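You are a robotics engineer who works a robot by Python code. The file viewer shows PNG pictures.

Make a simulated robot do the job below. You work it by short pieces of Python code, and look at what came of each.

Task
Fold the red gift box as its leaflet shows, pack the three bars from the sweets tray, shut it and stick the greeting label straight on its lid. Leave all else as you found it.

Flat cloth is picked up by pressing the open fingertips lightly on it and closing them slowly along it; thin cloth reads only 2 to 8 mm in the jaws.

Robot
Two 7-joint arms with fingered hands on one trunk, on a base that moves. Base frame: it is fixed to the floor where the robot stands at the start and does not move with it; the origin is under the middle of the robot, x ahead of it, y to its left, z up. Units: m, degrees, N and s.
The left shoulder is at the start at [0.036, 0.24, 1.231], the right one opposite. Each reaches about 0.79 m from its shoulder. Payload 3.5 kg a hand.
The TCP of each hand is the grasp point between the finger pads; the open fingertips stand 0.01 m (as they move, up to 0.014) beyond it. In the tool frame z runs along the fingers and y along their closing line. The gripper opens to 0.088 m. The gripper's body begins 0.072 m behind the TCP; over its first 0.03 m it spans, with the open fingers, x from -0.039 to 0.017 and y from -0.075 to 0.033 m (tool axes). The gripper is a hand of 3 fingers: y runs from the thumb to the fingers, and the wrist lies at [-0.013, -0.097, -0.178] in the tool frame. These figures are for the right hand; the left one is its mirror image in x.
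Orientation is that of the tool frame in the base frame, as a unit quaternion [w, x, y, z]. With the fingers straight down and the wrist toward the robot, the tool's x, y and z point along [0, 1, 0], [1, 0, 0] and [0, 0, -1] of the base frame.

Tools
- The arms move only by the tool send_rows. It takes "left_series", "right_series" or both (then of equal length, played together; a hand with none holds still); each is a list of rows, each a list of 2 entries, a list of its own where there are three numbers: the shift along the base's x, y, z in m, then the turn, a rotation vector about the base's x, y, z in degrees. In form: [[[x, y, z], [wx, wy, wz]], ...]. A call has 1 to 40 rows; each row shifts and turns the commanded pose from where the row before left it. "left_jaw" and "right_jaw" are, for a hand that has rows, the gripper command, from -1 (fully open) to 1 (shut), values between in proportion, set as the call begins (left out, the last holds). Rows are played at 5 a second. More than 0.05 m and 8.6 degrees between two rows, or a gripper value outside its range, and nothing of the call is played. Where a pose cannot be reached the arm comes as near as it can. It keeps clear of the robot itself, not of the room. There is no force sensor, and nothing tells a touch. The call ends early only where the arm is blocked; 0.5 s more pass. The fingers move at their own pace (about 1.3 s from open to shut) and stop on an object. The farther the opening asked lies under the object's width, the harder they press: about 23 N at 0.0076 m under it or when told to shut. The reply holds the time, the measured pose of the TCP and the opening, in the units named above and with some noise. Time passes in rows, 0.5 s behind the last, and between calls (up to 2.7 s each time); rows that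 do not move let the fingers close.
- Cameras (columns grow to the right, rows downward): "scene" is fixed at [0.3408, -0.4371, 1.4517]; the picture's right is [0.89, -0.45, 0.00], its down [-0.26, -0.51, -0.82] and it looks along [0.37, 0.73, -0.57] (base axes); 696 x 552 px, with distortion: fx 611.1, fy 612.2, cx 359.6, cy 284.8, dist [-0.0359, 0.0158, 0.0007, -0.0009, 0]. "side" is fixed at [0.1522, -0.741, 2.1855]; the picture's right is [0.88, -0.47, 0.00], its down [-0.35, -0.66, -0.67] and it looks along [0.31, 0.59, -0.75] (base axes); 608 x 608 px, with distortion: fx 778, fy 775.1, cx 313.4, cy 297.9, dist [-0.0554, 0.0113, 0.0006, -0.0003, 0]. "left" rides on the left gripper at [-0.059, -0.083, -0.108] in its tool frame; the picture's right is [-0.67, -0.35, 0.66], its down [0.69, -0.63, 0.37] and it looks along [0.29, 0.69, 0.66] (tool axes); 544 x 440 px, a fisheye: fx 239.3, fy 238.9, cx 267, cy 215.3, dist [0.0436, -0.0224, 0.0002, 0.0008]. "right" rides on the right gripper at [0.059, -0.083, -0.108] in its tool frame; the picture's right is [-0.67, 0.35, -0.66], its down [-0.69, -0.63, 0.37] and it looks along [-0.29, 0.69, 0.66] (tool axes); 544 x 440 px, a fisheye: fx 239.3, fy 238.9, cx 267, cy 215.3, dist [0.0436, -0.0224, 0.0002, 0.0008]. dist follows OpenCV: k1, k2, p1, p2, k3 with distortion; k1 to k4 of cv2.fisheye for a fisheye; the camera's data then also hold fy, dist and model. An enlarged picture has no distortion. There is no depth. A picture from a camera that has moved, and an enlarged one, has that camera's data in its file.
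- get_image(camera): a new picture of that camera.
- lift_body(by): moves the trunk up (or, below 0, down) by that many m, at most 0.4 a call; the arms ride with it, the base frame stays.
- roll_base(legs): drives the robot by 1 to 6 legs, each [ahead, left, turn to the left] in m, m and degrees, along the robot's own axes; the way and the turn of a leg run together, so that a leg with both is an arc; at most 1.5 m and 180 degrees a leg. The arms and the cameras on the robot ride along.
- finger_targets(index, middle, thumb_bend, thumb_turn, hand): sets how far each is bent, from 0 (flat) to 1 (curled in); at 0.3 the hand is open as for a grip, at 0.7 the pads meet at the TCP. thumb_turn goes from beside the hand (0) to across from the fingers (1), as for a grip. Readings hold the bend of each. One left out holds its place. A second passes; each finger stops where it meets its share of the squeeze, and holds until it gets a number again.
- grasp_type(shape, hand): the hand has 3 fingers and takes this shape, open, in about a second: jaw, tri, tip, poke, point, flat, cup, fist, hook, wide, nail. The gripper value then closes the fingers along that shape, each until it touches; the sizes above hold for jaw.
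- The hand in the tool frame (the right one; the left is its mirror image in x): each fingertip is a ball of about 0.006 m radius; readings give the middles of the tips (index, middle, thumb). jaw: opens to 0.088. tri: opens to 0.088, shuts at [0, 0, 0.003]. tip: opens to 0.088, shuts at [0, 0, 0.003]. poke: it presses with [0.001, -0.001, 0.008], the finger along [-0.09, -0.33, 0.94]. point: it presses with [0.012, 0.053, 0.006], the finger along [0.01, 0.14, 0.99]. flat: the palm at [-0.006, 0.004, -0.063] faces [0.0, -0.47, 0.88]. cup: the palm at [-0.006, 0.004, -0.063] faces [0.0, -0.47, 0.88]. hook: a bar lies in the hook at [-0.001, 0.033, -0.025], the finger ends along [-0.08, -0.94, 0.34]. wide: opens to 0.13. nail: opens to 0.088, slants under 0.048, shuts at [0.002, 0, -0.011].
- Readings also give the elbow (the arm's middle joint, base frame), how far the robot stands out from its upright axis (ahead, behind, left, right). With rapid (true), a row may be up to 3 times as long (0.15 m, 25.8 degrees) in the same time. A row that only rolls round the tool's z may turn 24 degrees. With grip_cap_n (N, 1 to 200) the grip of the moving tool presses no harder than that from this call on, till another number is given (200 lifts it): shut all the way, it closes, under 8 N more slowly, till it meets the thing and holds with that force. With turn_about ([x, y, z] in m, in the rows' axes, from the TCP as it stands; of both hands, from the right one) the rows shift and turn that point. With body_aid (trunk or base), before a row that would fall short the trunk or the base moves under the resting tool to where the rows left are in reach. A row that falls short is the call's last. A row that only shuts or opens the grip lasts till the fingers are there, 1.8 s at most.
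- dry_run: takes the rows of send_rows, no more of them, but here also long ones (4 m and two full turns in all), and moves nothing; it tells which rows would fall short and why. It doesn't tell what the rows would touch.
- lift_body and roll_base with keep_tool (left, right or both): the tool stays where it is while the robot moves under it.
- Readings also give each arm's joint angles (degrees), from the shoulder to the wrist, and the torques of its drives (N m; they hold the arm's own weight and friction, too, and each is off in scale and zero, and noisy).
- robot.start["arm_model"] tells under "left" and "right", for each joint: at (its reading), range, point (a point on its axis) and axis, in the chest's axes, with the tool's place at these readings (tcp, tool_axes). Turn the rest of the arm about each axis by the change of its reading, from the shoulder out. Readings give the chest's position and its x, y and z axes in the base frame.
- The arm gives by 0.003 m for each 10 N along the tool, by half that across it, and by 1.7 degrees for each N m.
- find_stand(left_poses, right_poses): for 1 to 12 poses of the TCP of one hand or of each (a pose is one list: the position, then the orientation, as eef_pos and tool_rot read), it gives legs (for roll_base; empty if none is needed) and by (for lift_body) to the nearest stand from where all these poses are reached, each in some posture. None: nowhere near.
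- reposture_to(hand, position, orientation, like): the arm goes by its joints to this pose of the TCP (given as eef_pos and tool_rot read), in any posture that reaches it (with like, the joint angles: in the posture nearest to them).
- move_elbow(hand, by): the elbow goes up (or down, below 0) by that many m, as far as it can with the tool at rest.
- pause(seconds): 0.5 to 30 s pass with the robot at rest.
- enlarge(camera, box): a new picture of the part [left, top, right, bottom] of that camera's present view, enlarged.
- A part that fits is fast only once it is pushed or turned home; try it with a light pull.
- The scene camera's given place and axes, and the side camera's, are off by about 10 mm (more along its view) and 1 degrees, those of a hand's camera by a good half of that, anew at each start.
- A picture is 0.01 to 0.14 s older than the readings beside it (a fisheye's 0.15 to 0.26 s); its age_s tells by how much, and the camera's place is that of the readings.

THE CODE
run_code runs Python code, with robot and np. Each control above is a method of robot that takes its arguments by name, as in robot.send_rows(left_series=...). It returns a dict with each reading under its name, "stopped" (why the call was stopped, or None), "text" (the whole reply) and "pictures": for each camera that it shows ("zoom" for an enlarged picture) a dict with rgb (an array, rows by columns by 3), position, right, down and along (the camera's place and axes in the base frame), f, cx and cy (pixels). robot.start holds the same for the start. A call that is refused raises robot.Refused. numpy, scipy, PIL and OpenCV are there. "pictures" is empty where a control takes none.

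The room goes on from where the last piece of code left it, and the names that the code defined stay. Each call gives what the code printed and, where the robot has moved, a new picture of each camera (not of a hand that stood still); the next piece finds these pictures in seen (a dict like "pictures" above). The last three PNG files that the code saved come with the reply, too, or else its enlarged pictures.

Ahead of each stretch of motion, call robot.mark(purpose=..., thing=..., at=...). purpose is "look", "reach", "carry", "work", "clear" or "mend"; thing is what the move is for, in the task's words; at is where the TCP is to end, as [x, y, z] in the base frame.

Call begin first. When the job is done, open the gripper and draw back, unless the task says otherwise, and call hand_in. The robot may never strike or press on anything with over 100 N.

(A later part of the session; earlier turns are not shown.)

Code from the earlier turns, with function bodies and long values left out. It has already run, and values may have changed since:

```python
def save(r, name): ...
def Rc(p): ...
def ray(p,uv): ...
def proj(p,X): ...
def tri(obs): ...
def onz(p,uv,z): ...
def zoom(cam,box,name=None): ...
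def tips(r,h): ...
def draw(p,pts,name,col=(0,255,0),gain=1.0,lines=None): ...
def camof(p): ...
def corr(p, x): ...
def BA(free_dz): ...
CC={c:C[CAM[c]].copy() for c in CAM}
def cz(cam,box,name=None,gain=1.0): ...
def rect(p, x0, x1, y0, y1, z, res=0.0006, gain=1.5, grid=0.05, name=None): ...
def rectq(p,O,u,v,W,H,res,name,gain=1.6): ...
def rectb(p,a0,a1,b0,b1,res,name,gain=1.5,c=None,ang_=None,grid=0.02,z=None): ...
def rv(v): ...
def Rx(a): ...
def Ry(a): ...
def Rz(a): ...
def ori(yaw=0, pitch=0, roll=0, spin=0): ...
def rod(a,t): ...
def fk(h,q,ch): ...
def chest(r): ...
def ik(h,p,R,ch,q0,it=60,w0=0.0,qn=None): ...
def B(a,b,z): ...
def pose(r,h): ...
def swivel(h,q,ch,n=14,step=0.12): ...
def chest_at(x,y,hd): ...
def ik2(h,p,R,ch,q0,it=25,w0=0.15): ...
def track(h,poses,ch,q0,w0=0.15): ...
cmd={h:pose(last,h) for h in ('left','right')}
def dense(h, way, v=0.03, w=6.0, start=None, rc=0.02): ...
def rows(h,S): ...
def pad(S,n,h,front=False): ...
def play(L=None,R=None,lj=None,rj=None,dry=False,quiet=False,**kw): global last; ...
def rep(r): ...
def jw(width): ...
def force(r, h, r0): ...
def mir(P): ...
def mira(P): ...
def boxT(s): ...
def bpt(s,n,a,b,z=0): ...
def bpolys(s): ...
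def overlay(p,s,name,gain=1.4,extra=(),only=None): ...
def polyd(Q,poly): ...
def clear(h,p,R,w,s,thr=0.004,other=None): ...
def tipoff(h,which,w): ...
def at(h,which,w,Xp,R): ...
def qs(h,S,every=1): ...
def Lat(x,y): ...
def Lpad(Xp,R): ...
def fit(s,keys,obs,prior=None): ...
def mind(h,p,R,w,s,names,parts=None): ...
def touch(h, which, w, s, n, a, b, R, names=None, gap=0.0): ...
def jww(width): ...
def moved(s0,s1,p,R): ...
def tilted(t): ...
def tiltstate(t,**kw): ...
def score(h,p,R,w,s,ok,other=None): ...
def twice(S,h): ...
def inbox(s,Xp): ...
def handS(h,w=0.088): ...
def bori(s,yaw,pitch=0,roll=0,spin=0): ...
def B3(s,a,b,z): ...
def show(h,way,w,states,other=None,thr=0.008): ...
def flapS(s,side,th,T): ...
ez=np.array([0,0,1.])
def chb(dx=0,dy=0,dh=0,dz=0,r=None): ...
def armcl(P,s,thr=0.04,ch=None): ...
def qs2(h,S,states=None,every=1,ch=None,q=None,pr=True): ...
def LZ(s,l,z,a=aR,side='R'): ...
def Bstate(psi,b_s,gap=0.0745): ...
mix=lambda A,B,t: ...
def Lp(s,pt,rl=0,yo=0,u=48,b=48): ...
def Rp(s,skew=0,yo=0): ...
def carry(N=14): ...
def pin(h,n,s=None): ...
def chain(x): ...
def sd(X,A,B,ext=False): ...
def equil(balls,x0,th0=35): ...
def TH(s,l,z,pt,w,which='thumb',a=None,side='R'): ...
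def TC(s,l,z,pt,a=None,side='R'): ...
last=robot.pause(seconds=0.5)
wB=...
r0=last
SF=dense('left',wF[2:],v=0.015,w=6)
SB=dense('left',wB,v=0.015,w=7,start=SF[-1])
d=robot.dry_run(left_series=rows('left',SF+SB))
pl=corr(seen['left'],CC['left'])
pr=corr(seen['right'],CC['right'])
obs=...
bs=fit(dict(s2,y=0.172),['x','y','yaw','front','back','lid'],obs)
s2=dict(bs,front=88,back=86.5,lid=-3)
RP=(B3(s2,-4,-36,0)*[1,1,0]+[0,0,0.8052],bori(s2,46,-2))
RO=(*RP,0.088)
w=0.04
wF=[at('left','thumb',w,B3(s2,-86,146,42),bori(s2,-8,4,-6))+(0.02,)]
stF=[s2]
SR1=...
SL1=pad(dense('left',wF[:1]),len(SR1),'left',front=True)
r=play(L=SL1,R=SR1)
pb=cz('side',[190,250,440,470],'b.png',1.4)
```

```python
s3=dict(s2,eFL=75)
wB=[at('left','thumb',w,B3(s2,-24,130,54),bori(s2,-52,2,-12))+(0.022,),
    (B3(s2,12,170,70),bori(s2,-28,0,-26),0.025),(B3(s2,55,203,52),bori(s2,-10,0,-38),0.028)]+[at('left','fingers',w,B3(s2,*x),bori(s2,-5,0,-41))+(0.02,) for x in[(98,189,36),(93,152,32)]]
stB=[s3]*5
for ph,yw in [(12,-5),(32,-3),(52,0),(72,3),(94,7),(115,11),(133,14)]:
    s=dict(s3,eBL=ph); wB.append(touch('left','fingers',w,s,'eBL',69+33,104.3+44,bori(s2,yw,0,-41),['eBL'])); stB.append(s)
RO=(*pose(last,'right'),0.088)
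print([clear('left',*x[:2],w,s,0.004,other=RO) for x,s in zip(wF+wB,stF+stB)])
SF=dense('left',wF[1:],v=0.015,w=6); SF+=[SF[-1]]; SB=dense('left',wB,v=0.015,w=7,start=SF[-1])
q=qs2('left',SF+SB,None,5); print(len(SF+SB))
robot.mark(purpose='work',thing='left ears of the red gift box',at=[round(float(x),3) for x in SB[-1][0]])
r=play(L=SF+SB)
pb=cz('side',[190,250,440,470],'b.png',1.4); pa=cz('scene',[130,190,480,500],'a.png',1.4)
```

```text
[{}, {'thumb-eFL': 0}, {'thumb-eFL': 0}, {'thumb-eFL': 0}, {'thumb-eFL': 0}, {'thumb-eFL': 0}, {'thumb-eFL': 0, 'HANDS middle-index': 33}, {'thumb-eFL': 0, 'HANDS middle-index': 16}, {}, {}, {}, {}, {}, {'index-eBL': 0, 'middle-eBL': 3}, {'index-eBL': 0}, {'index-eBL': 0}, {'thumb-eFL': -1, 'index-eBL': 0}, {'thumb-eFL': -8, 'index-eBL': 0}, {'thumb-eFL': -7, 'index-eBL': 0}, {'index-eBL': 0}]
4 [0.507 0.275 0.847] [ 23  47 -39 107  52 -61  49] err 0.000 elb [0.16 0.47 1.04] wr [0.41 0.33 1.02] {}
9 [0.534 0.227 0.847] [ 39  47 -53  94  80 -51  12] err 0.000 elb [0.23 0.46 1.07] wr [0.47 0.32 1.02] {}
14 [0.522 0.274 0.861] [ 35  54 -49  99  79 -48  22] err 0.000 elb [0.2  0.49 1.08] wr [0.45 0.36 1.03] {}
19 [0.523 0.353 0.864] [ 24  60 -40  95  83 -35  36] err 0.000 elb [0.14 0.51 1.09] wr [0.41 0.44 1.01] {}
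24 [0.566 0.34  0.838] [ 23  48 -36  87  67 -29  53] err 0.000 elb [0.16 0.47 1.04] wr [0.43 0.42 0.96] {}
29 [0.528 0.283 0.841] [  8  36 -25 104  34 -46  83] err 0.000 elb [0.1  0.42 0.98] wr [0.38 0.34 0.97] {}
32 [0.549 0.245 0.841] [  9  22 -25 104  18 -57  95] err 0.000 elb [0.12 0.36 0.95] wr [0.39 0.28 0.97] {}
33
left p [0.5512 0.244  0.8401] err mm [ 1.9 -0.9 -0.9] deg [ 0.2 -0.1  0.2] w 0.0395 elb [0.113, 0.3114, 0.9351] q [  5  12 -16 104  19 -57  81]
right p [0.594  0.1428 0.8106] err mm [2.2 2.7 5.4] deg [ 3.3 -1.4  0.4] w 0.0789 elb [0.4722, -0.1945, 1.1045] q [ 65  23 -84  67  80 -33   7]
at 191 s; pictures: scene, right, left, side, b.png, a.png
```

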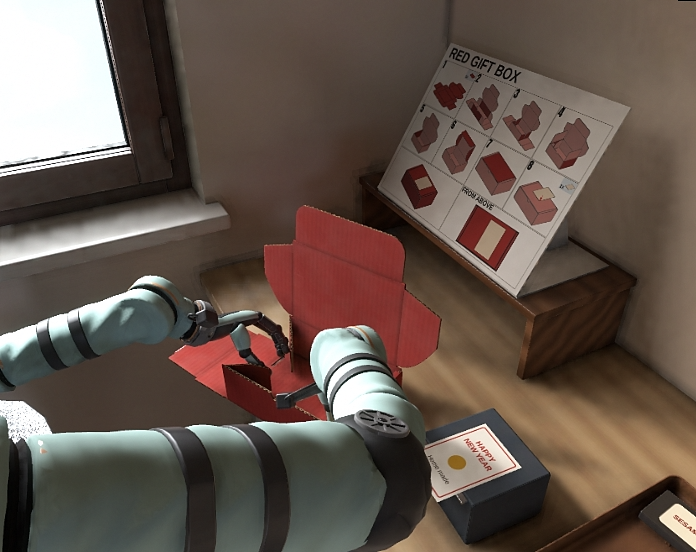

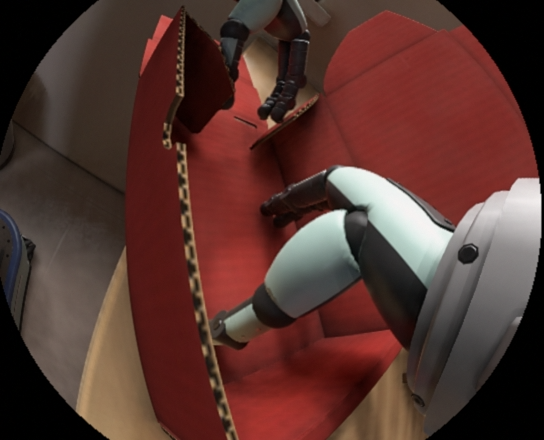

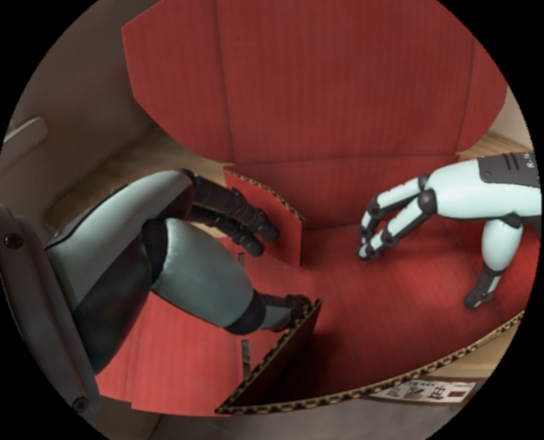

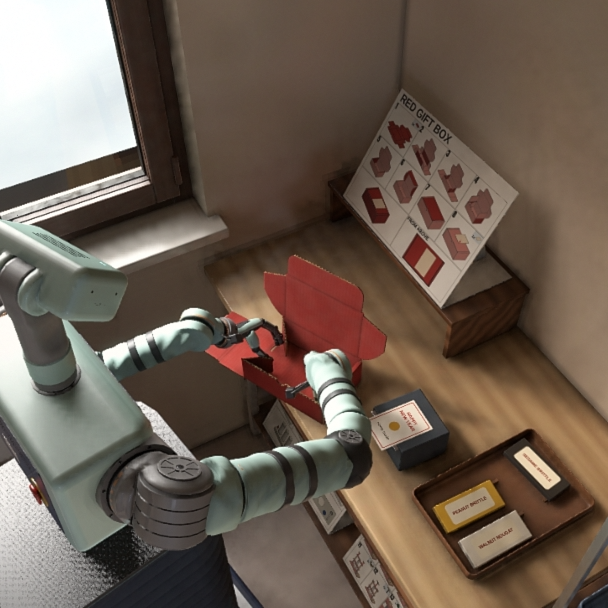

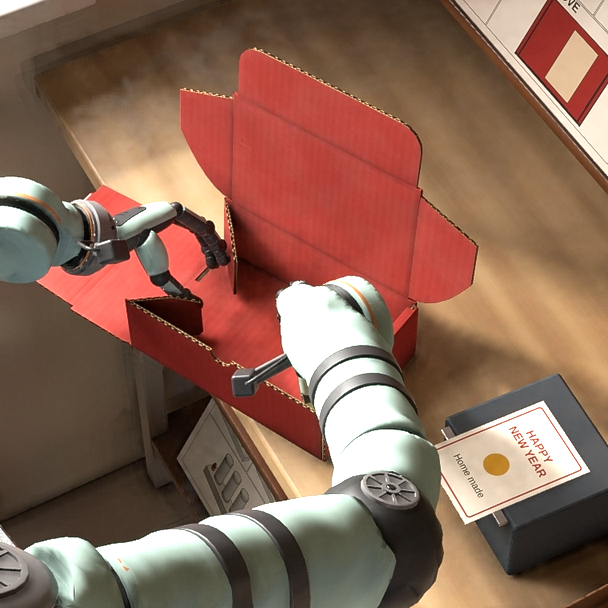

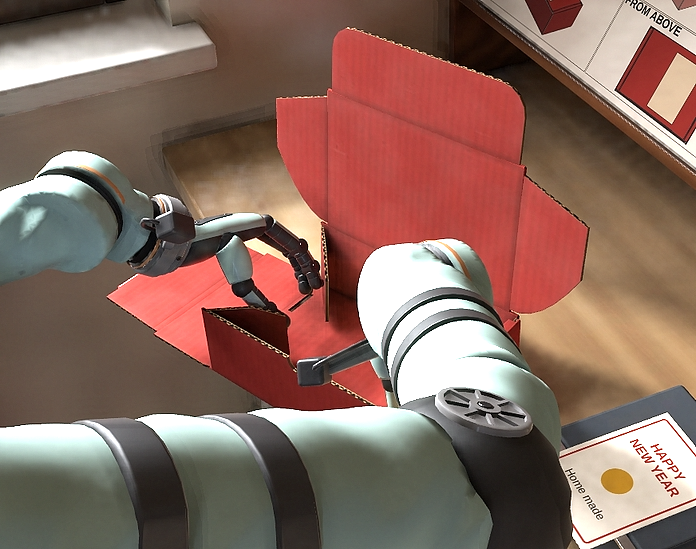

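```python
s4=dict(s3,eBL=75); aL=-20; wc=0.002
def leftplan(yo,rl,ks,pr=False):
    Ra=bori(s2,yo,0,rl)
    wC=[at('left','fingers',0.03,B3(s2,34,135,42),bori(s2,12,0,-40))+(0.022,),(B3(s2,0,210,42),bori(s2,(yo+12)/2,0,-41),0.03),(B3(s2,aL,275,20),Ra,0.028),(B3(s2,aL,274,-22),Ra,0.02),(B3(s2,aL,259,-24),Ra,0.016)]
    wD=[]; stD=[]
    for (th,T,r_),(k,pt) in zip([(8,6,56),(26,18,50),(46,32,42),(62,48,36),(73,68,36),(78,92,38),(82,114,42)],ks):
        s=flapS(s4,'L',th,T); R_=mix(Ra,bori(s2,-90,pt),k)
        wD.append(touch('left','fingers',wc,s,'iL',aL,181.5+r_,R_,['iL','sL','oL'])); stD.append(s)
    SC=dense('left',wC,v=0.02,w=7); SD=dense('left',wD,v=0.018,w=7,start=SC[-1])
    if pr: show('left',wC,wc,[s4]*5,RO); show('left',wD,wc,stD,RO)
    q=qs2('left',SC,s4,4); q=qs2('left',SD,stD,3,q=q)
    return SC,SD,stD
for yo,rl in [(10,-40),(5,-32)]:
    print(yo,rl); SC,SD,stD=leftplan(yo,rl,[(0,10),(0,10),(0.12,10),(0.35,10),(0.6,10),(0.85,5),(1,-6)],True)
```

```text
10 -40
[0.531 0.297 0.848] [[21, 127, 46], [19, 137, 38], [7, 128, 43]] {'thumb-eFL': 4, 'index-eBL': 2, 'thumb-eBL': 0}
[0.484 0.361 0.844] [[8, 206, 43], [6, 216, 34], [-7, 207, 40]] {}
[0.437 0.41  0.822] [[-12, 271, 21], [-14, 281, 12], [-27, 272, 18]] {}
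[0.437 0.409 0.78 ] [[-12, 270, -21], [-14, 280, -30], [-27, 271, -24]] {}
[0.444 0.396 0.778] [[-12, 255, -23], [-14, 265, -32], [-27, 256, -26]] {}
[0.445 0.377 0.801] [[-19, 237, 0], [-21, 247, -9], [-34, 238, -3]] {'index-iL': 4, 'thumb-iL': 0}
[0.455 0.359 0.861] [[-19, 217, 59], [-21, 227, 51], [-34, 218, 56]] {'index-iL': 2, 'thumb-iL': 0}
[0.473 0.322 0.898] [[-20, 174, 97], [-20, 185, 89], [-34, 178, 93]] {'index-iL': 0, 'thumb-iL': 5}
[0.491 0.287 0.908] [[-23, 132, 107], [-17, 143, 101], [-34, 141, 102]] {'index-iL': 0, 'middle-iL': 7, 'thumb-iL': 7}
[0.507 0.258 0.903] [[-25, 98, 102], [-15, 106, 98], [-31, 111, 97]] {'index-iL': 0, 'middle-iL': 1, 'thumb-iL': 4}
[0.518 0.242 0.89 ] [[-27, 80, 86], [-13, 83, 85], [-26, 95, 84]] {'index-iL': 0, 'middle-iL': 0, 'thumb-iL': 0}
[0.525 0.231 0.875] [[-27, 68, 69], [-13, 68, 69], [-22, 83, 71]] {'index-iL': 2, 'middle-iL': 2, 'thumb-iL': 0, 'HANDS middle-index': 39}
3 [0.506 0.331 0.846] [  2  35 -17 107  34 -48  82] err 0.000 elb [0.07 0.41 0.98] wr [0.35 0.37 0.97] {}
7 [0.437 0.41  0.82 ] [ -8  52 -18 104  43 -27  72] err 0.000 elb [0.01 0.47 1.04] wr [0.28 0.45 0.95] {}
10 [0.444 0.396 0.778] [ -5  46 -21  97  40 -23  68] err 0.000 elb [0.03 0.45 1.01] wr [0.29 0.44 0.91] {}
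2 [0.449 0.37  0.822] [ -7  45 -16 108  38 -35  76] err 0.000 elb [0.02 0.44 1.01] wr [0.3  0.41 0.95] {}
5 [0.458 0.351 0.869] [ -5  47 -16 116  39 -44  82] err 0.000 elb [0.03 0.45 1.02] wr [0.31 0.4  1.  ] {}
8 [0.476 0.317 0.899] [  2  53 -22 119  43 -44  77] err 0.000 elb [0.06 0.48 1.04] wr [0.33 0.38 1.02] {}
11 [0.491 0.287 0.908] [ 15  60 -35 116  51 -34  59] err 0.000 elb [0.11 0.5  1.08] wr [0.36 0.38 1.03] {}
14 [0.504 0.264 0.904] [ 32  65 -53 110  67 -24  31] err 0.000 elb [0.16 0.52 1.12] wr [0.4  0.37 1.04] {}
17 [0.513 0.249 0.896] [ 43  63 -62 104  93 -29  -3] err 0.000 elb [0.2  0.51 1.13] wr [0.43 0.36 1.04] {}
20 [0.521 0.238 0.884] [ 47  55 -60  98  99 -49 -13] err 0.000 elb [0.24 0.49 1.12] wr [0.48 0.34 1.05] {}
22 [0.525 0.231 0.875] [ 52  49 -62  93  98 -62 -13] err 0.000 elb [0.27 0.46 1.12] wr [0.5  0.31 1.06] {}
5 -32
[0.531 0.297 0.848] [[21, 127, 46], [19, 137, 38], [7, 128, 43]] {'thumb-eFL': 4, 'index-eBL': 2, 'thumb-eBL': 0}
[0.484 0.361 0.844] [[8, 206, 43], [6, 216, 34], [-7, 207, 40]] {}
[0.437 0.41  0.822] [[-12, 270, 20], [-13, 282, 13], [-27, 273, 17]] {}
[0.437 0.409 0.78 ] [[-12, 269, -22], [-13, 281, -29], [-27, 272, -25]] {}
[0.444 0.396 0.778] [[-12, 254, -24], [-13, 266, -31], [-27, 257, -27]] {}
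[0.445 0.377 0.799] [[-19, 237, -3], [-21, 249, -10], [-34, 240, -5]] {'index-iL': 1, 'thumb-iL': 0}
[0.454 0.359 0.86 ] [[-19, 217, 58], [-21, 228, 51], [-34, 220, 56]] {'index-iL': 0, 'thumb-iL': 0}
[0.473 0.322 0.898] [[-21, 174, 96], [-19, 186, 89], [-35, 179, 93]] {'index-iL': 0, 'thumb-iL': 6}
[0.491 0.287 0.909] [[-23, 132, 107], [-17, 143, 101], [-34, 143, 103]] {'index-iL': 0}
[0.507 0.258 0.904] [[-25, 98, 102], [-14, 106, 99], [-30, 112, 98]] {'index-iL': 0, 'middle-iL': 2, 'thumb-iL': 5}
[0.518 0.242 0.89 ] [[-27, 80, 86], [-13, 83, 85], [-25, 95, 84]] {'index-iL': 0, 'middle-iL': 0, 'thumb-iL': 1}
[0.525 0.231 0.875] [[-27, 68, 69], [-13, 68, 69], [-22, 83, 71]] {'index-iL': 2, 'middle-iL': 2, 'thumb-iL': 0, 'HANDS middle-index': 39}
3 [0.506 0.331 0.846] [  2  36 -17 107  36 -47  80] err 0.000 elb [0.07 0.42 0.98] wr [0.35 0.37 0.97] {}
7 [0.437 0.41  0.82 ] [ -5  55 -20 105  45 -34  71] err 0.000 elb [0.03 0.48 1.05] wr [0.3  0.45 0.96] {}
10 [0.444 0.396 0.778] [ -3  49 -23  98  40 -31  68] err 0.000 elb [0.04 0.46 1.02] wr [0.31 0.43 0.92] {}
2 [0.449 0.371 0.822] [ -3  49 -20 109  39 -43  76] err 0.000 elb [0.03 0.46 1.02] wr [0.31 0.41 0.97] {}
5 [0.458 0.351 0.869] [ -1  52 -20 117  42 -51  81] err 0.000 elb [0.05 0.47 1.04] wr [0.32 0.39 1.01] {}
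8 [0.476 0.317 0.9  ] [  7  56 -26 119  47 -50  75] err 0.000 elb [0.08 0.49 1.06] wr [0.34 0.38 1.04] {}
11 [0.492 0.285 0.908] [ 19  61 -37 116  55 -41  55] err 0.000 elb [0.12 0.51 1.09] wr [0.37 0.37 1.05] {}
14 [0.506 0.261 0.904] [ 33  63 -51 110  72 -32  26] err 0.000 elb [0.17 0.51 1.11] wr [0.41 0.37 1.05] {}
17 [0.515 0.246 0.894] [ 41  59 -57 103  93 -39  -5] err 0.000 elb [0.21 0.5  1.12] wr [0.45 0.36 1.05] {}
20 [0.523 0.235 0.88 ] [ 48  52 -59  96  98 -57 -12] err 0.000 elb [0.25 0.47 1.11] wr [0.49 0.32 1.06] {}
21 [0.525 0.231 0.875] [ 51  49 -60  93  98 -63 -13] err 0.000 elb [0.27 0.46 1.11] wr [0.5  0.31 1.06] {}
at 191 s; pictures: none, as the robot has not moved
```

```python
Ra=bori(s2,6,0,-35)
wC=[at('left','fingers',0.04,B3(s2,30,138,42),bori(s2,12,0,-40))+(0.022,),(B3(s2,0,210,42),bori(s2,9,0,-38),0.03),(B3(s2,aL,274,22),Ra,0.028),(B3(s2,aL,276,-10),Ra,0.02),(B3(s2,aL,266,-23),Ra,0.014)]
SC=dense('left',wC,v=0.02,w=7)
print([clear('left',*x,0.002,s4,0.006) for x in SC[3:]])
robot.mark(purpose='reach',thing='left side flap of the red gift box',at=[round(float(x),3) for x in SC[-1][0]])
r=play(L=SC[:3],quiet=True)
r=play(L=SC[3:],lj=jw(0.004))
pb=cz('side',[190,270,400,450],'b.png',1.4); pa=cz('scene',[130,250,400,470],'a.png',1.4); overlay(pb,s4,'c.png')
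```

```text
[{}, {}, {}, {}, {}, {}, {}, {}]
left p [0.4424 0.4028 0.7761] err mm [ 1.8  0.7 -2.9] deg [-0.2 -0.4  0.1] w 0.0017 elb [0.0264, 0.4337, 1.0019] q [ -6  42 -14  97  50 -32  52]
right p [0.5942 0.1433 0.8108] err mm [2.4 3.2 5.6] deg [ 3.4 -1.6  0.4] w 0.0789 elb [0.4722, -0.1945, 1.1045] q [ 65  23 -84  67  80 -33   8]
at 195 s; pictures: scene, left, side, b.png, a.png, c.png
```

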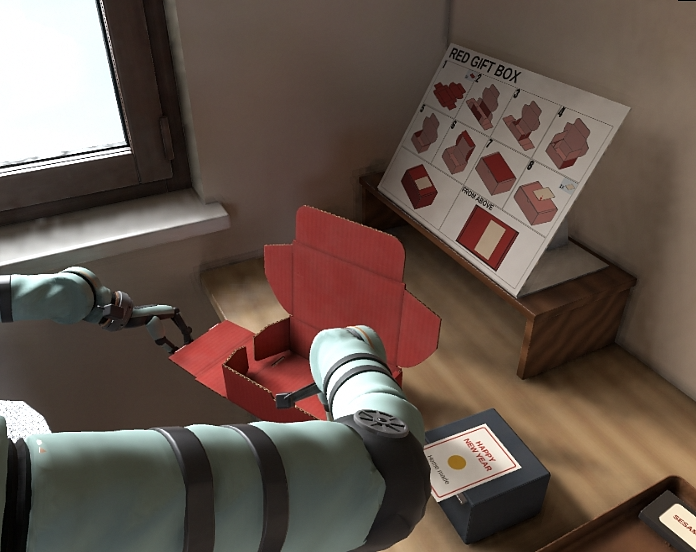

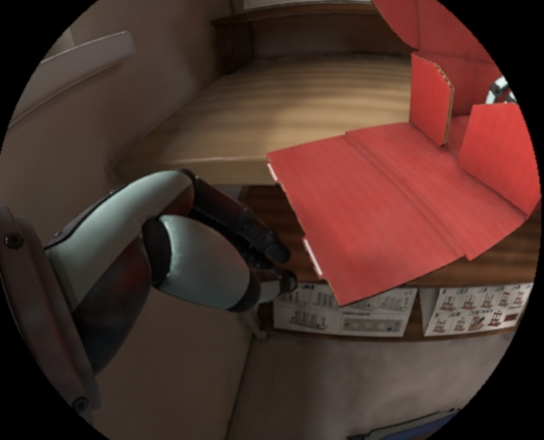

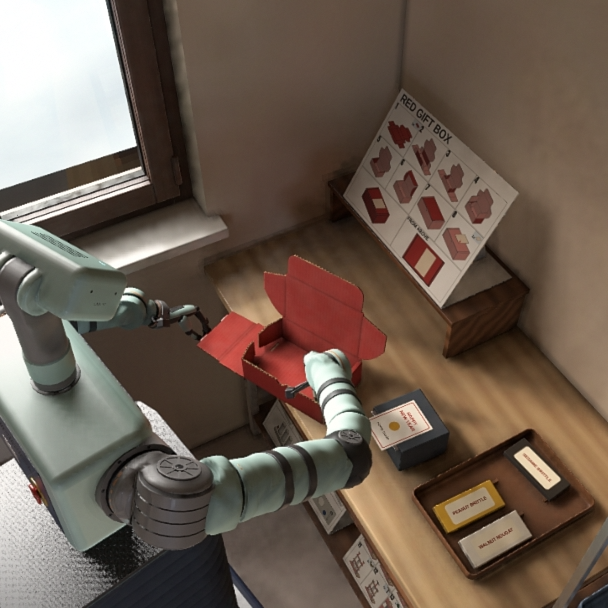

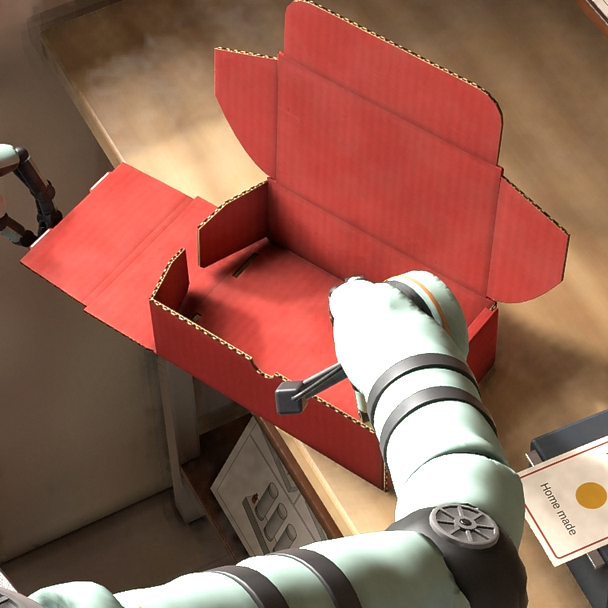

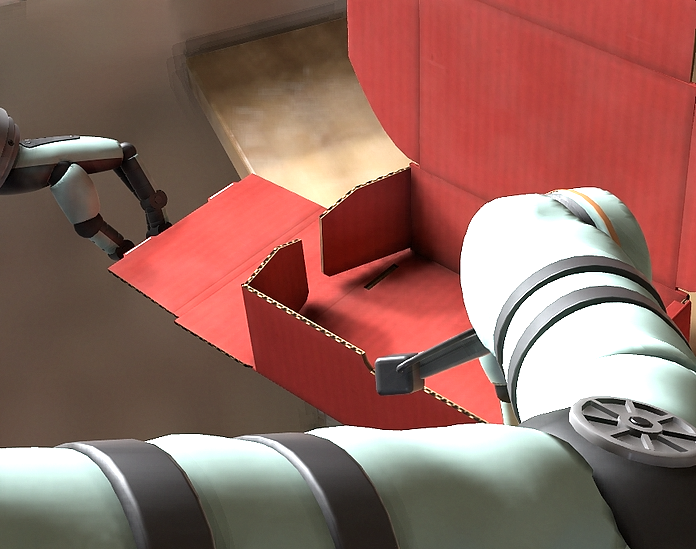

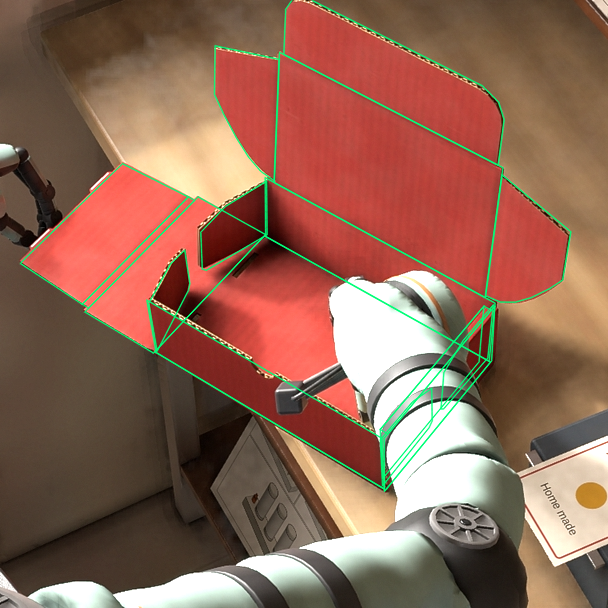

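```python
wc=0.003; wD=[]; stD=[]
for (th,T,r_),(k,pt) in zip([(8,6,56),(26,16,50),(46,28,42),(64,40,36)],[(0,4),(0,4),(0.15,4),(0.42,4)]):
    s=flapS(s4,'L',th,T); R_=mix(Ra,bori(s2,-90,pt),k)
    wD.append(touch('left','fingers',wc,s,'iL',aL,181.5+r_,R_,['iL','sL','oL'])+((0.013,) if th==8 else ())); stD.append(s)
for (l,z,pt,k),(th,T) in zip([(0,103,4,0.68),(13,91,-4,0.88),(24,79,-13,1),(33,71,-17,1),(39,67,-18,1)],[(76,58),(78,72),(78,98),(80,110),(82,114)]):
    wD.append(at('left','fingers',wc,LZ(s2,l,z,aL,'L'),mix(Ra,bori(s2,-90,pt),k))+(0.010,)); stD.append(flapS(s4,'L',th,T))
RO=(*pose(last,'right'),0.08)
show('left',wD,wc,stD,RO)
SD=dense('left',wD,v=0.018,w=6.5); q=qs2('left',SD,stD,3)
```

```text
[0.445 0.377 0.8  ] [[-19, 237, -1], [-21, 248, -9], [-35, 239, -4]] {'index-iL': 2, 'thumb-iL': 0}
[0.454 0.36  0.858] [[-19, 218, 57], [-21, 229, 49], [-35, 220, 54]] {'index-iL': 0, 'thumb-iL': 0}
[0.471 0.325 0.896] [[-21, 177, 95], [-19, 188, 88], [-36, 183, 91]] {'index-iL': 0, 'thumb-iL': 7}
[0.49 0.29 0.91] [[-24, 135, 108], [-16, 145, 103], [-34, 147, 104]] {'index-iL': 0, 'middle-iL': 7}
[0.505 0.264 0.907] [[-26, 104, 104], [-14, 110, 102], [-29, 119, 101]] {'index-iL': 2, 'middle-iL': 5}
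[0.512 0.254 0.896] [[-27, 93, 91], [-13, 95, 91], [-25, 109, 91]] {'index-iL': -4, 'middle-iL': -3, 'thumb-iL': 4}
[0.519 0.244 0.886] [[-27, 83, 79], [-13, 83, 79], [-22, 98, 82]] {'index-iL': -2, 'middle-iL': -2, 'thumb-iL': 2, 'HANDS middle-index': 50}
[0.523 0.236 0.878] [[-27, 74, 71], [-13, 74, 71], [-22, 89, 76]] {'index-iL': -1, 'middle-iL': -1, 'thumb-iL': 1, 'HANDS middle-index': 37}
[0.526 0.23  0.874] [[-27, 68, 67], [-13, 68, 67], [-22, 83, 72]] {'index-iL': 0, 'middle-iL': 0, 'thumb-iL': 1, 'HANDS middle-index': 31}
2 [0.446 0.375 0.806] [ -6  42 -15 105  44 -39  65] err 0.000 elb [0.02 0.43 1.  ] wr [0.3  0.42 0.94] {}
5 [0.453 0.361 0.856] [ -5  46 -15 114  43 -49  76] err 0.000 elb [0.03 0.45 1.02] wr [0.31 0.4  0.99] {}
8 [0.47  0.328 0.893] [  3  54 -22 118  48 -49  72] err 0.000 elb [0.06 0.48 1.05] wr [0.33 0.39 1.03] {}
11 [0.483 0.302 0.905] [ 15  61 -33 116  57 -41  56] err 0.000 elb [0.11 0.51 1.08] wr [0.36 0.38 1.05] {}
14 [0.495 0.28  0.909] [ 28  64 -45 112  71 -37  33] err 0.000 elb [0.15 0.52 1.11] wr [0.39 0.38 1.05] {}
17 [0.506 0.263 0.906] [ 37  62 -52 107  88 -41   7] err 0.000 elb [0.19 0.51 1.12] wr [0.43 0.37 1.06] {}
20 [0.512 0.254 0.897] [ 44  56 -54 101  96 -56  -4] err 0.000 elb [0.23 0.49 1.12] wr [0.47 0.35 1.07] {}
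23 [0.519 0.244 0.886] [ 53  49 -60  95  98 -73  -5] err 0.000 elb [0.27 0.46 1.12] wr [0.51 0.3  1.08] {}
25 [0.526 0.23  0.874] [ 55  43 -62  91  96 -78   0] err 0.000 elb [0.29 0.44 1.12] wr [0.52 0.27 1.07] {}
at 195 s; pictures: none, as the robot has not moved
```

```python
robot.mark(purpose='work',thing='left side wall and inner flap of the red gift box',at=[round(float(x),3) for x in SD[-1][0]])
r=play(L=SD); print(r['left_bend'],[inbox(s2,t) for t in tips(r,'left')])
pb=cz('side',[190,270,400,450],'b.png',1.4); pa=cz('scene',[130,250,400,470],'a.png',1.4); overlay(pb,stD[-1],'c.png')
```

```text
left p [0.5283 0.2295 0.8716] err mm [ 2.6 -0.9 -2.6] deg [-0.2 -0.2 -0.1] w 0.0038 elb [0.291, 0.4343, 1.0955] q [ 51  41 -56  91  94 -83   0]
right p [0.5945 0.1429 0.8107] err mm [2.7 2.8 5.5] deg [ 3.4 -1.5  0.4] w 0.0773 elb [0.475, -0.1995, 1.1067] q [ 65  23 -84  68  80 -33   8]
[0.68, 0.68, 0.69, 1.0] [array([-25.,  66.,  64.]), array([-11.,  65.,  64.]), array([-20.,  82.,  69.])]
at 202 s; pictures: scene, left, side, b.png, a.png, c.png
```

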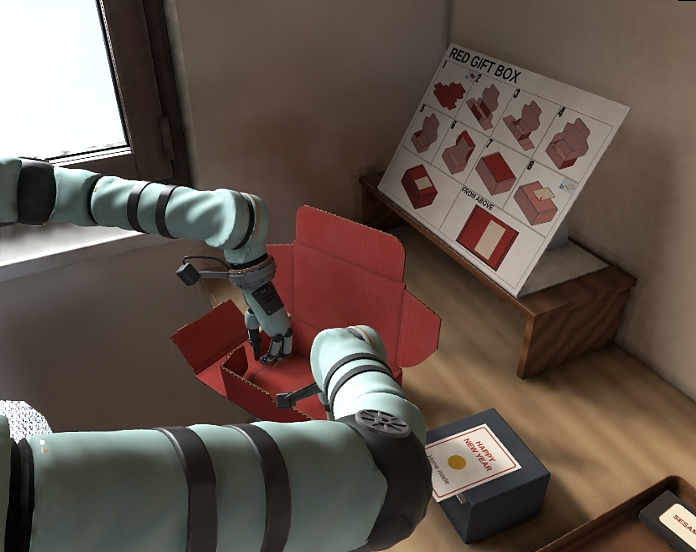

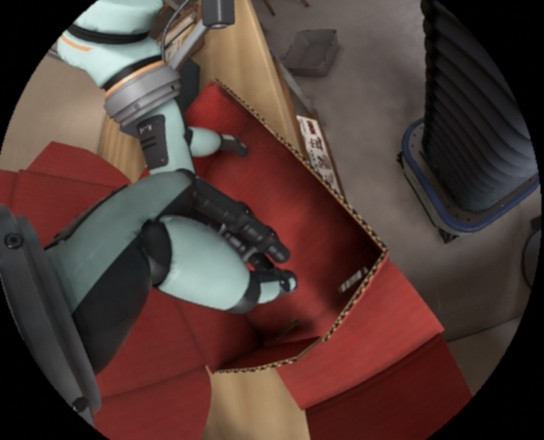

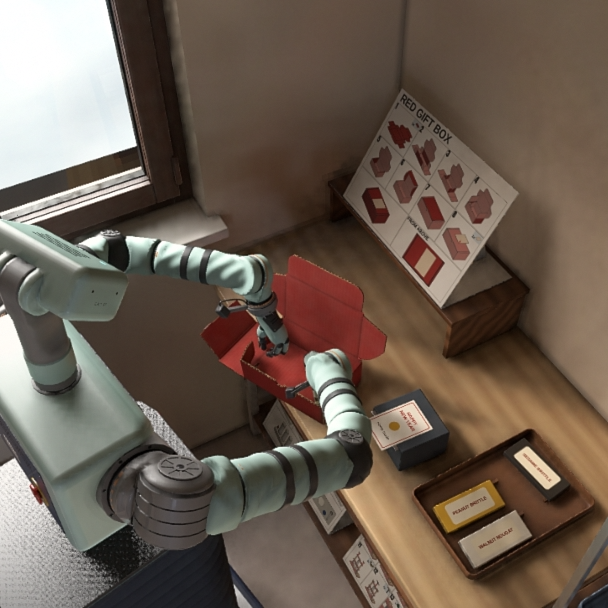

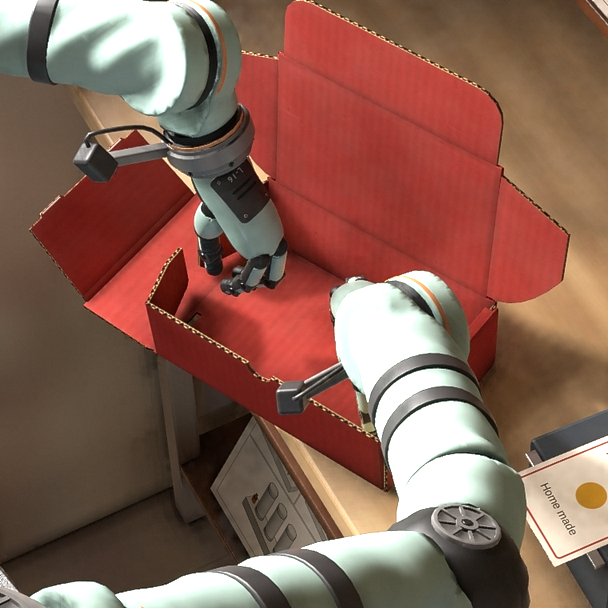

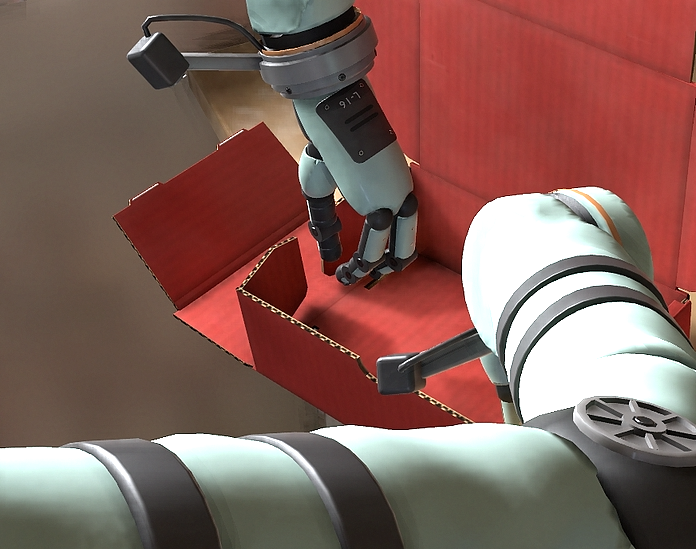

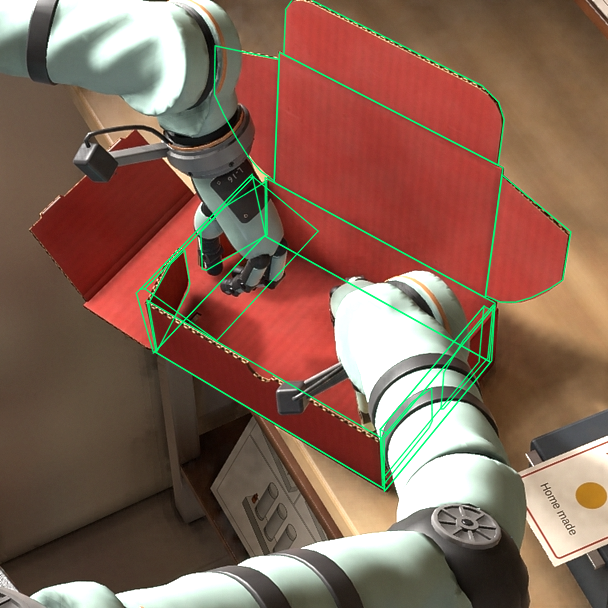

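```python
pl=corr(seen['left'],CC['left'])
obs=[(pb,'iL',(-63,247.5,0),(30,231)),(pb,'iL',(63,247.5,0),(135,130)),(pb,'oL',(-70.5,175,0),(83,305)),(pb,'front',(-137,105.7,0),(147,303)),(pb,'eFL',(-119,168,0),(182,248)),(pb,'floor',(-69,107,0),(156,352)),(pb,'dR',(244,-156,0),(569,235)),(pb,'oR',(-70.5,-107,-1.35),(387,490)),(pb,'back',(137,105,0),(269,179)),
(pa,'iL',(-63,247.5,0),(113,217)),(pa,'iL',(63,247.5,0),(264,122)),(pa,'oL',(-70.5,175,0),(174,316)),(pa,'front',(-137,105.7,0),(238,290)),(pa,'eFL',(-119,168,0),(297,238)),(pa,'floor',(-69,107,0),(253,369)),
(pl,'oL',(-70.5,175,1.35),(444,331)),(pl,'oL',(70.5,175,1.35),(303,408)),(pl,'front',(-137,105.7,0),(387,251)),(pl,'eFL',(-119,168,0),(325,340)),(pl,'eBL',(119,168,0),(318,345)),(pl,'back',(134,105,0),(213,371))]
bs=fit(dict(s4,oL=8,sL=18,iL=18),['x','y','yaw','front','back','oL','iL','eFL','eBL'],obs); T_=bs['sL']+bs['iL']; print(T_); bs['sL']=bs['iL']=T_/2
overlay(pl,bs,'c.png')
```

```text
{'x': 0.5801, 'y': 0.1724, 'yaw': 26.9, 'front': 85.8, 'back': 87.9, 'oL': 6.2, 'iL': 17.2, 'eFL': 73.6, 'eBL': 80.1} res [  1  -1   0  -1   3   2  -1   0   1   2   0   0   1   1   1   3  -3   1   1   0  -2   0   2   0  -1   0   0   2   3   1   1  -2  -1   4   4   4   1
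   1 -21   1   7   3]
35.192771108562525
at 202 s; pictures: c.png
```

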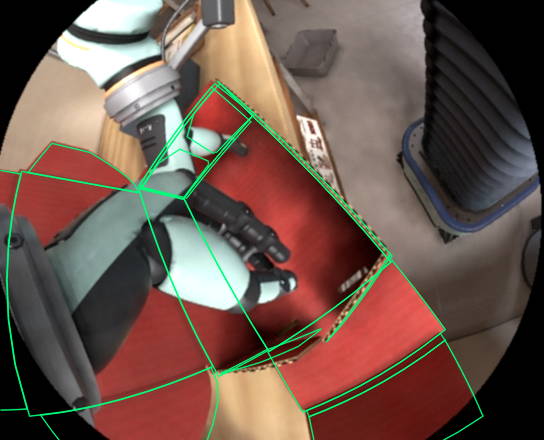

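```python
s2=dict(bs,back=87,eBL=76); RO=(*pose(last,'right'),0.08); w=0.062
def PT(s,a,b,z,R_): return (B3(s,a,b,z)-R_.apply([0,0,0.003]),R_)
wE=[PT(s2,-16,85,86,bori(s2,-75,-10))+(0.012,),PT(s2,-4,125,86,bori(s2,-30,-2))+(0.02,),PT(s2,0,138,72,bori(s2,-6,0))+(0.02,),PT(s2,0,135,47,bori(s2,0,0))+(0.016,),PT(s2,0,100,45,bori(s2,0,0))+(0.016,),PT(s2,0,64,45,bori(s2,0,0))+(0.010,)]
show('left',wE,w,[s2]*4+[dict(s2,eFL=110,eBL=110),dict(s2,eFL=148,eBL=148)],RO)
SE=dense('left',wE,w=8.4); print(len(SE)); print([clear('left',*x,w,s2,0.005,other=RO) for x in SE[:12]]); qE=qs2('left',SE,s2,4)
```

```text
[0.528 0.241 0.891] [[-11, 48, 80], [2, 52, 80], [-25, 120, 92]] {'HANDS middle-index': 41}
[0.52  0.282 0.891] [[26, 102, 85], [33, 114, 85], [-36, 144, 87]] {}
[0.518 0.295 0.877] [[36, 129, 72], [38, 143, 72], [-37, 142, 72]] {}
[0.519 0.293 0.852] [[37, 130, 47], [37, 144, 47], [-37, 135, 47]] {'index-eBL': 7}
[0.535 0.262 0.85 ] [[37, 95, 45], [37, 109, 45], [-37, 100, 45]] {'thumb-eFL': -1, 'index-eBL': -5, 'middle-eBL': 5}
[0.551 0.229 0.85 ] [[37, 59, 45], [37, 73, 45], [-37, 64, 45]] {'thumb-eFL': 0, 'index-eBL': -2, 'middle-eBL': -2, 'HANDS cam-cam': 37}
18
[{'HANDS middle-index': 30}, {'HANDS middle-palm': 40}, {}, {}, {}, {}, {}, {}, {}, {}, {}, {}]
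3 [0.525 0.255 0.891] [ 43  51 -51 104  76 -71  31] err 0.000 elb [0.24 0.48 1.1 ] wr [0.47 0.3  1.08] {}
7 [0.52  0.284 0.889] [ 35  50 -46 112  54 -80  72] err 0.000 elb [0.21 0.48 1.07] wr [0.43 0.3  1.07] {}
11 [0.519 0.293 0.854] [ 28  39 -42 108  41 -99  98] err 0.000 elb [0.2  0.43 1.02] wr [0.43 0.26 1.03] {}
15 [0.542 0.247 0.85 ] [  30   27  -41  102   37 -103   97] err 0.000 elb [0.22 0.38 1.  ] wr [0.45 0.21 1.03] {}
17 [0.551 0.229 0.85 ] [  30   23  -41  100   35 -104   97] err 0.000 elb [0.23 0.37 0.99] wr [0.46 0.2  1.03] {}
at 202 s; pictures: none, as the robot has not moved
```

```python
wE[3:]=[PT(s2,0,136,47,bori(s2,3,0))+(0.016,),PT(s2,0,100,45,bori(s2,4,0))+(0.016,),PT(s2,0,65,45,bori(s2,4,0))+(0.009,)]
SE=dense('left',wE,w=8.4)
robot.mark(purpose='mend',thing='left ears of the red gift box',at=[round(float(x),3) for x in SE[-1][0]])
r=play(L=SE,lj=jw(w)); print(r['left_bend'],[inbox(s2,t) for t in tips(r,'left')])
pb=cz('side',[190,270,400,450],'b.png',1.4); overlay(pb,dict(s2,eFL=148,eBL=148),'b.png')
```

```text
left p [0.5531 0.2299 0.8477] err mm [ 2.4 -0.4 -2.3] deg [ 0.3 -0.4 -0.1] w 0.0631 elb [0.244, 0.3737, 0.9989] q [  33   25  -44   99   37 -107  105]
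right p [0.5945 0.1431 0.8107] err mm [2.7 3.  5.5] deg [ 3.3 -1.4  0.4] w 0.0769 elb [0.4753, -0.1987, 1.1019] q [ 65  23 -84  68  80 -33   8]
[0.43, 0.43, 0.41, 0.99] [array([37., 61., 43.]), array([38., 75., 43.]), array([-35.,  61.,  43.])]
at 208 s; pictures: scene, left, side, b.png
```

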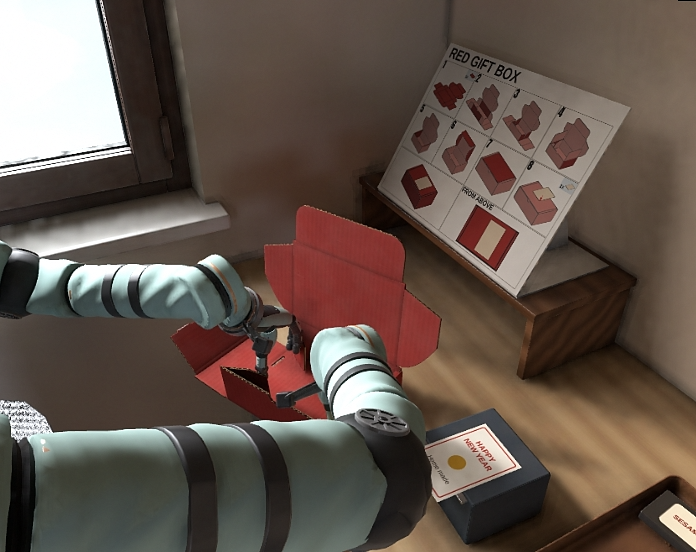

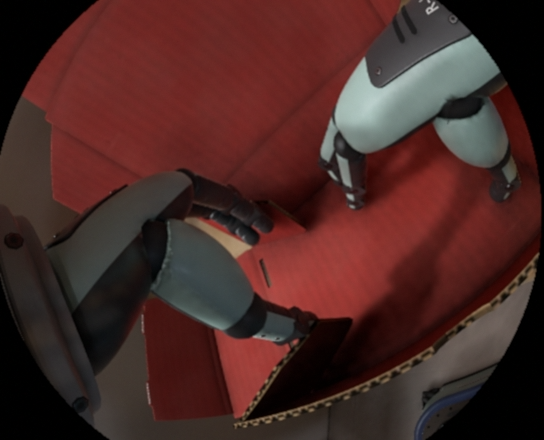

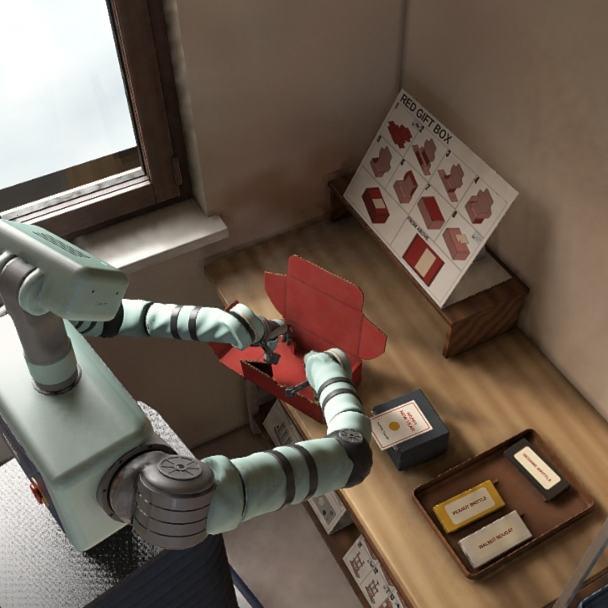

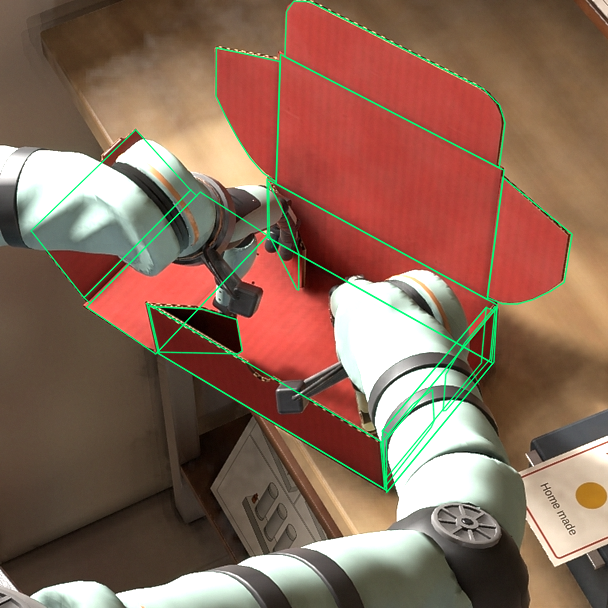

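```python
r=play(L=[PT(s2,0,65,46,bori(s2,4,0))]*2,lj=jw(0.084)); print(r['left_bend'],[inbox(s2,t) for t in tips(r,'left')])
s5=dict(s2,eFL=86,eBL=86); w=0.04; aL=-26
tipL=inbox(s2,bpt(s2,'iL',aL,250,0)); print(tipL)
RF=bori(s2,-80,4)
wG=[PT(s2,0,105,48,bori(s2,2,0))+(0.018,),PT(s2,-4,140,58,bori(s2,-12,0))+(0.02,),PT(s2,-18,190,76,bori(s2,-48,2))+(0.02,),at('left','thumb',w,B3(s2,aL,tipL[1]+15,tipL[2]+6),RF)+(0.02,),at('left','thumb',w,B3(s2,aL,tipL[1]+12,tipL[2]-14),RF)+(0.012,)]
SG=dense('left',wG,w=8.4); print([clear('left',*x,max(w,0.084-0.013*i),s5,0.004,other=RO) for i,x in enumerate(SG)]); qs2('left',SG,s5,3)
robot.mark(purpose='reach',thing='left side flap of the red gift box',at=[round(float(x),3) for x in SG[-1][0]])
r=play(L=SG,lj=jw(w))
pb=cz('side',[190,270,400,450],'b.png',1.4); overlay(pb,s5,'b.png'); pl=corr(robot.get_image(camera='left')['pictures']['left'],CC['left']); overlay(pl,s5,'c.png')
```

```text
left p [0.5522 0.23   0.8485] err mm [ 1.5 -0.3 -2.5] deg [ 0.3 -0.4 -0.1] w 0.08 elb [0.2432, 0.3741, 0.9994] q [  33   25  -44   99   37 -107  105]
right p [0.5947 0.1435 0.8112] err mm [2.9 3.4 6. ] deg [ 3.6 -1.5  0.4] w 0.077 elb [0.4742, -0.1979, 1.1049] q [ 65  23 -83  68  80 -33   8]
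[0.33, 0.32, 0.34, 0.97] [array([48., 63., 44.]), array([49., 76., 44.]), array([-48.,  60.,  45.])]
[-26. 232.  55.]
[{'middle-eBL': 2}, {'thumb-eFL': -2, 'index-eBL': 1, 'middle-eBL': -4}, {'index-eBL': -4}, {}, {}, {}, {}, {}, {}, {}, {}, {}, {}, {}]
2 [0.525 0.278 0.857] [ 27  35 -40 108  40 -99  93] err 0.000 elb [0.2  0.42 1.01] wr [0.43 0.25 1.03] {}
5 [0.498 0.312 0.871] [ 24  53 -40 114  49 -73  64] err 0.000 elb [0.16 0.49 1.06] wr [0.4  0.33 1.05] {}
8 [0.476 0.338 0.879] [ 27  67 -45 112  68 -46  23] err 0.000 elb [0.14 0.52 1.12] wr [0.39 0.39 1.05] {}
11 [0.462 0.358 0.869] [ 28  69 -46 101 109 -47 -33] err 0.000 elb [0.14 0.53 1.13] wr [0.4  0.45 1.04] {}
13 [0.462 0.358 0.848] [ 25  64 -42  97 110 -51 -38] err 0.000 elb [0.14 0.52 1.11] wr [0.41 0.45 1.02] {}
left p [0.4633 0.356  0.8459] err mm [ 1.2 -1.5 -1.9] deg [-0.1 -0.3  0.2] w 0.0395 elb [0.1571, 0.5257, 1.1293] q [ 32  68 -53  98 113 -42 -41]
right p [0.5949 0.1434 0.8109] err mm [3.1 3.3 5.7] deg [ 3.5 -1.6  0.4] w 0.0774 elb [0.4742, -0.1979, 1.1049] q [ 65  23 -84  68  80 -33   7]
at 216 s; pictures: scene, left, side, b.png, c.png
```

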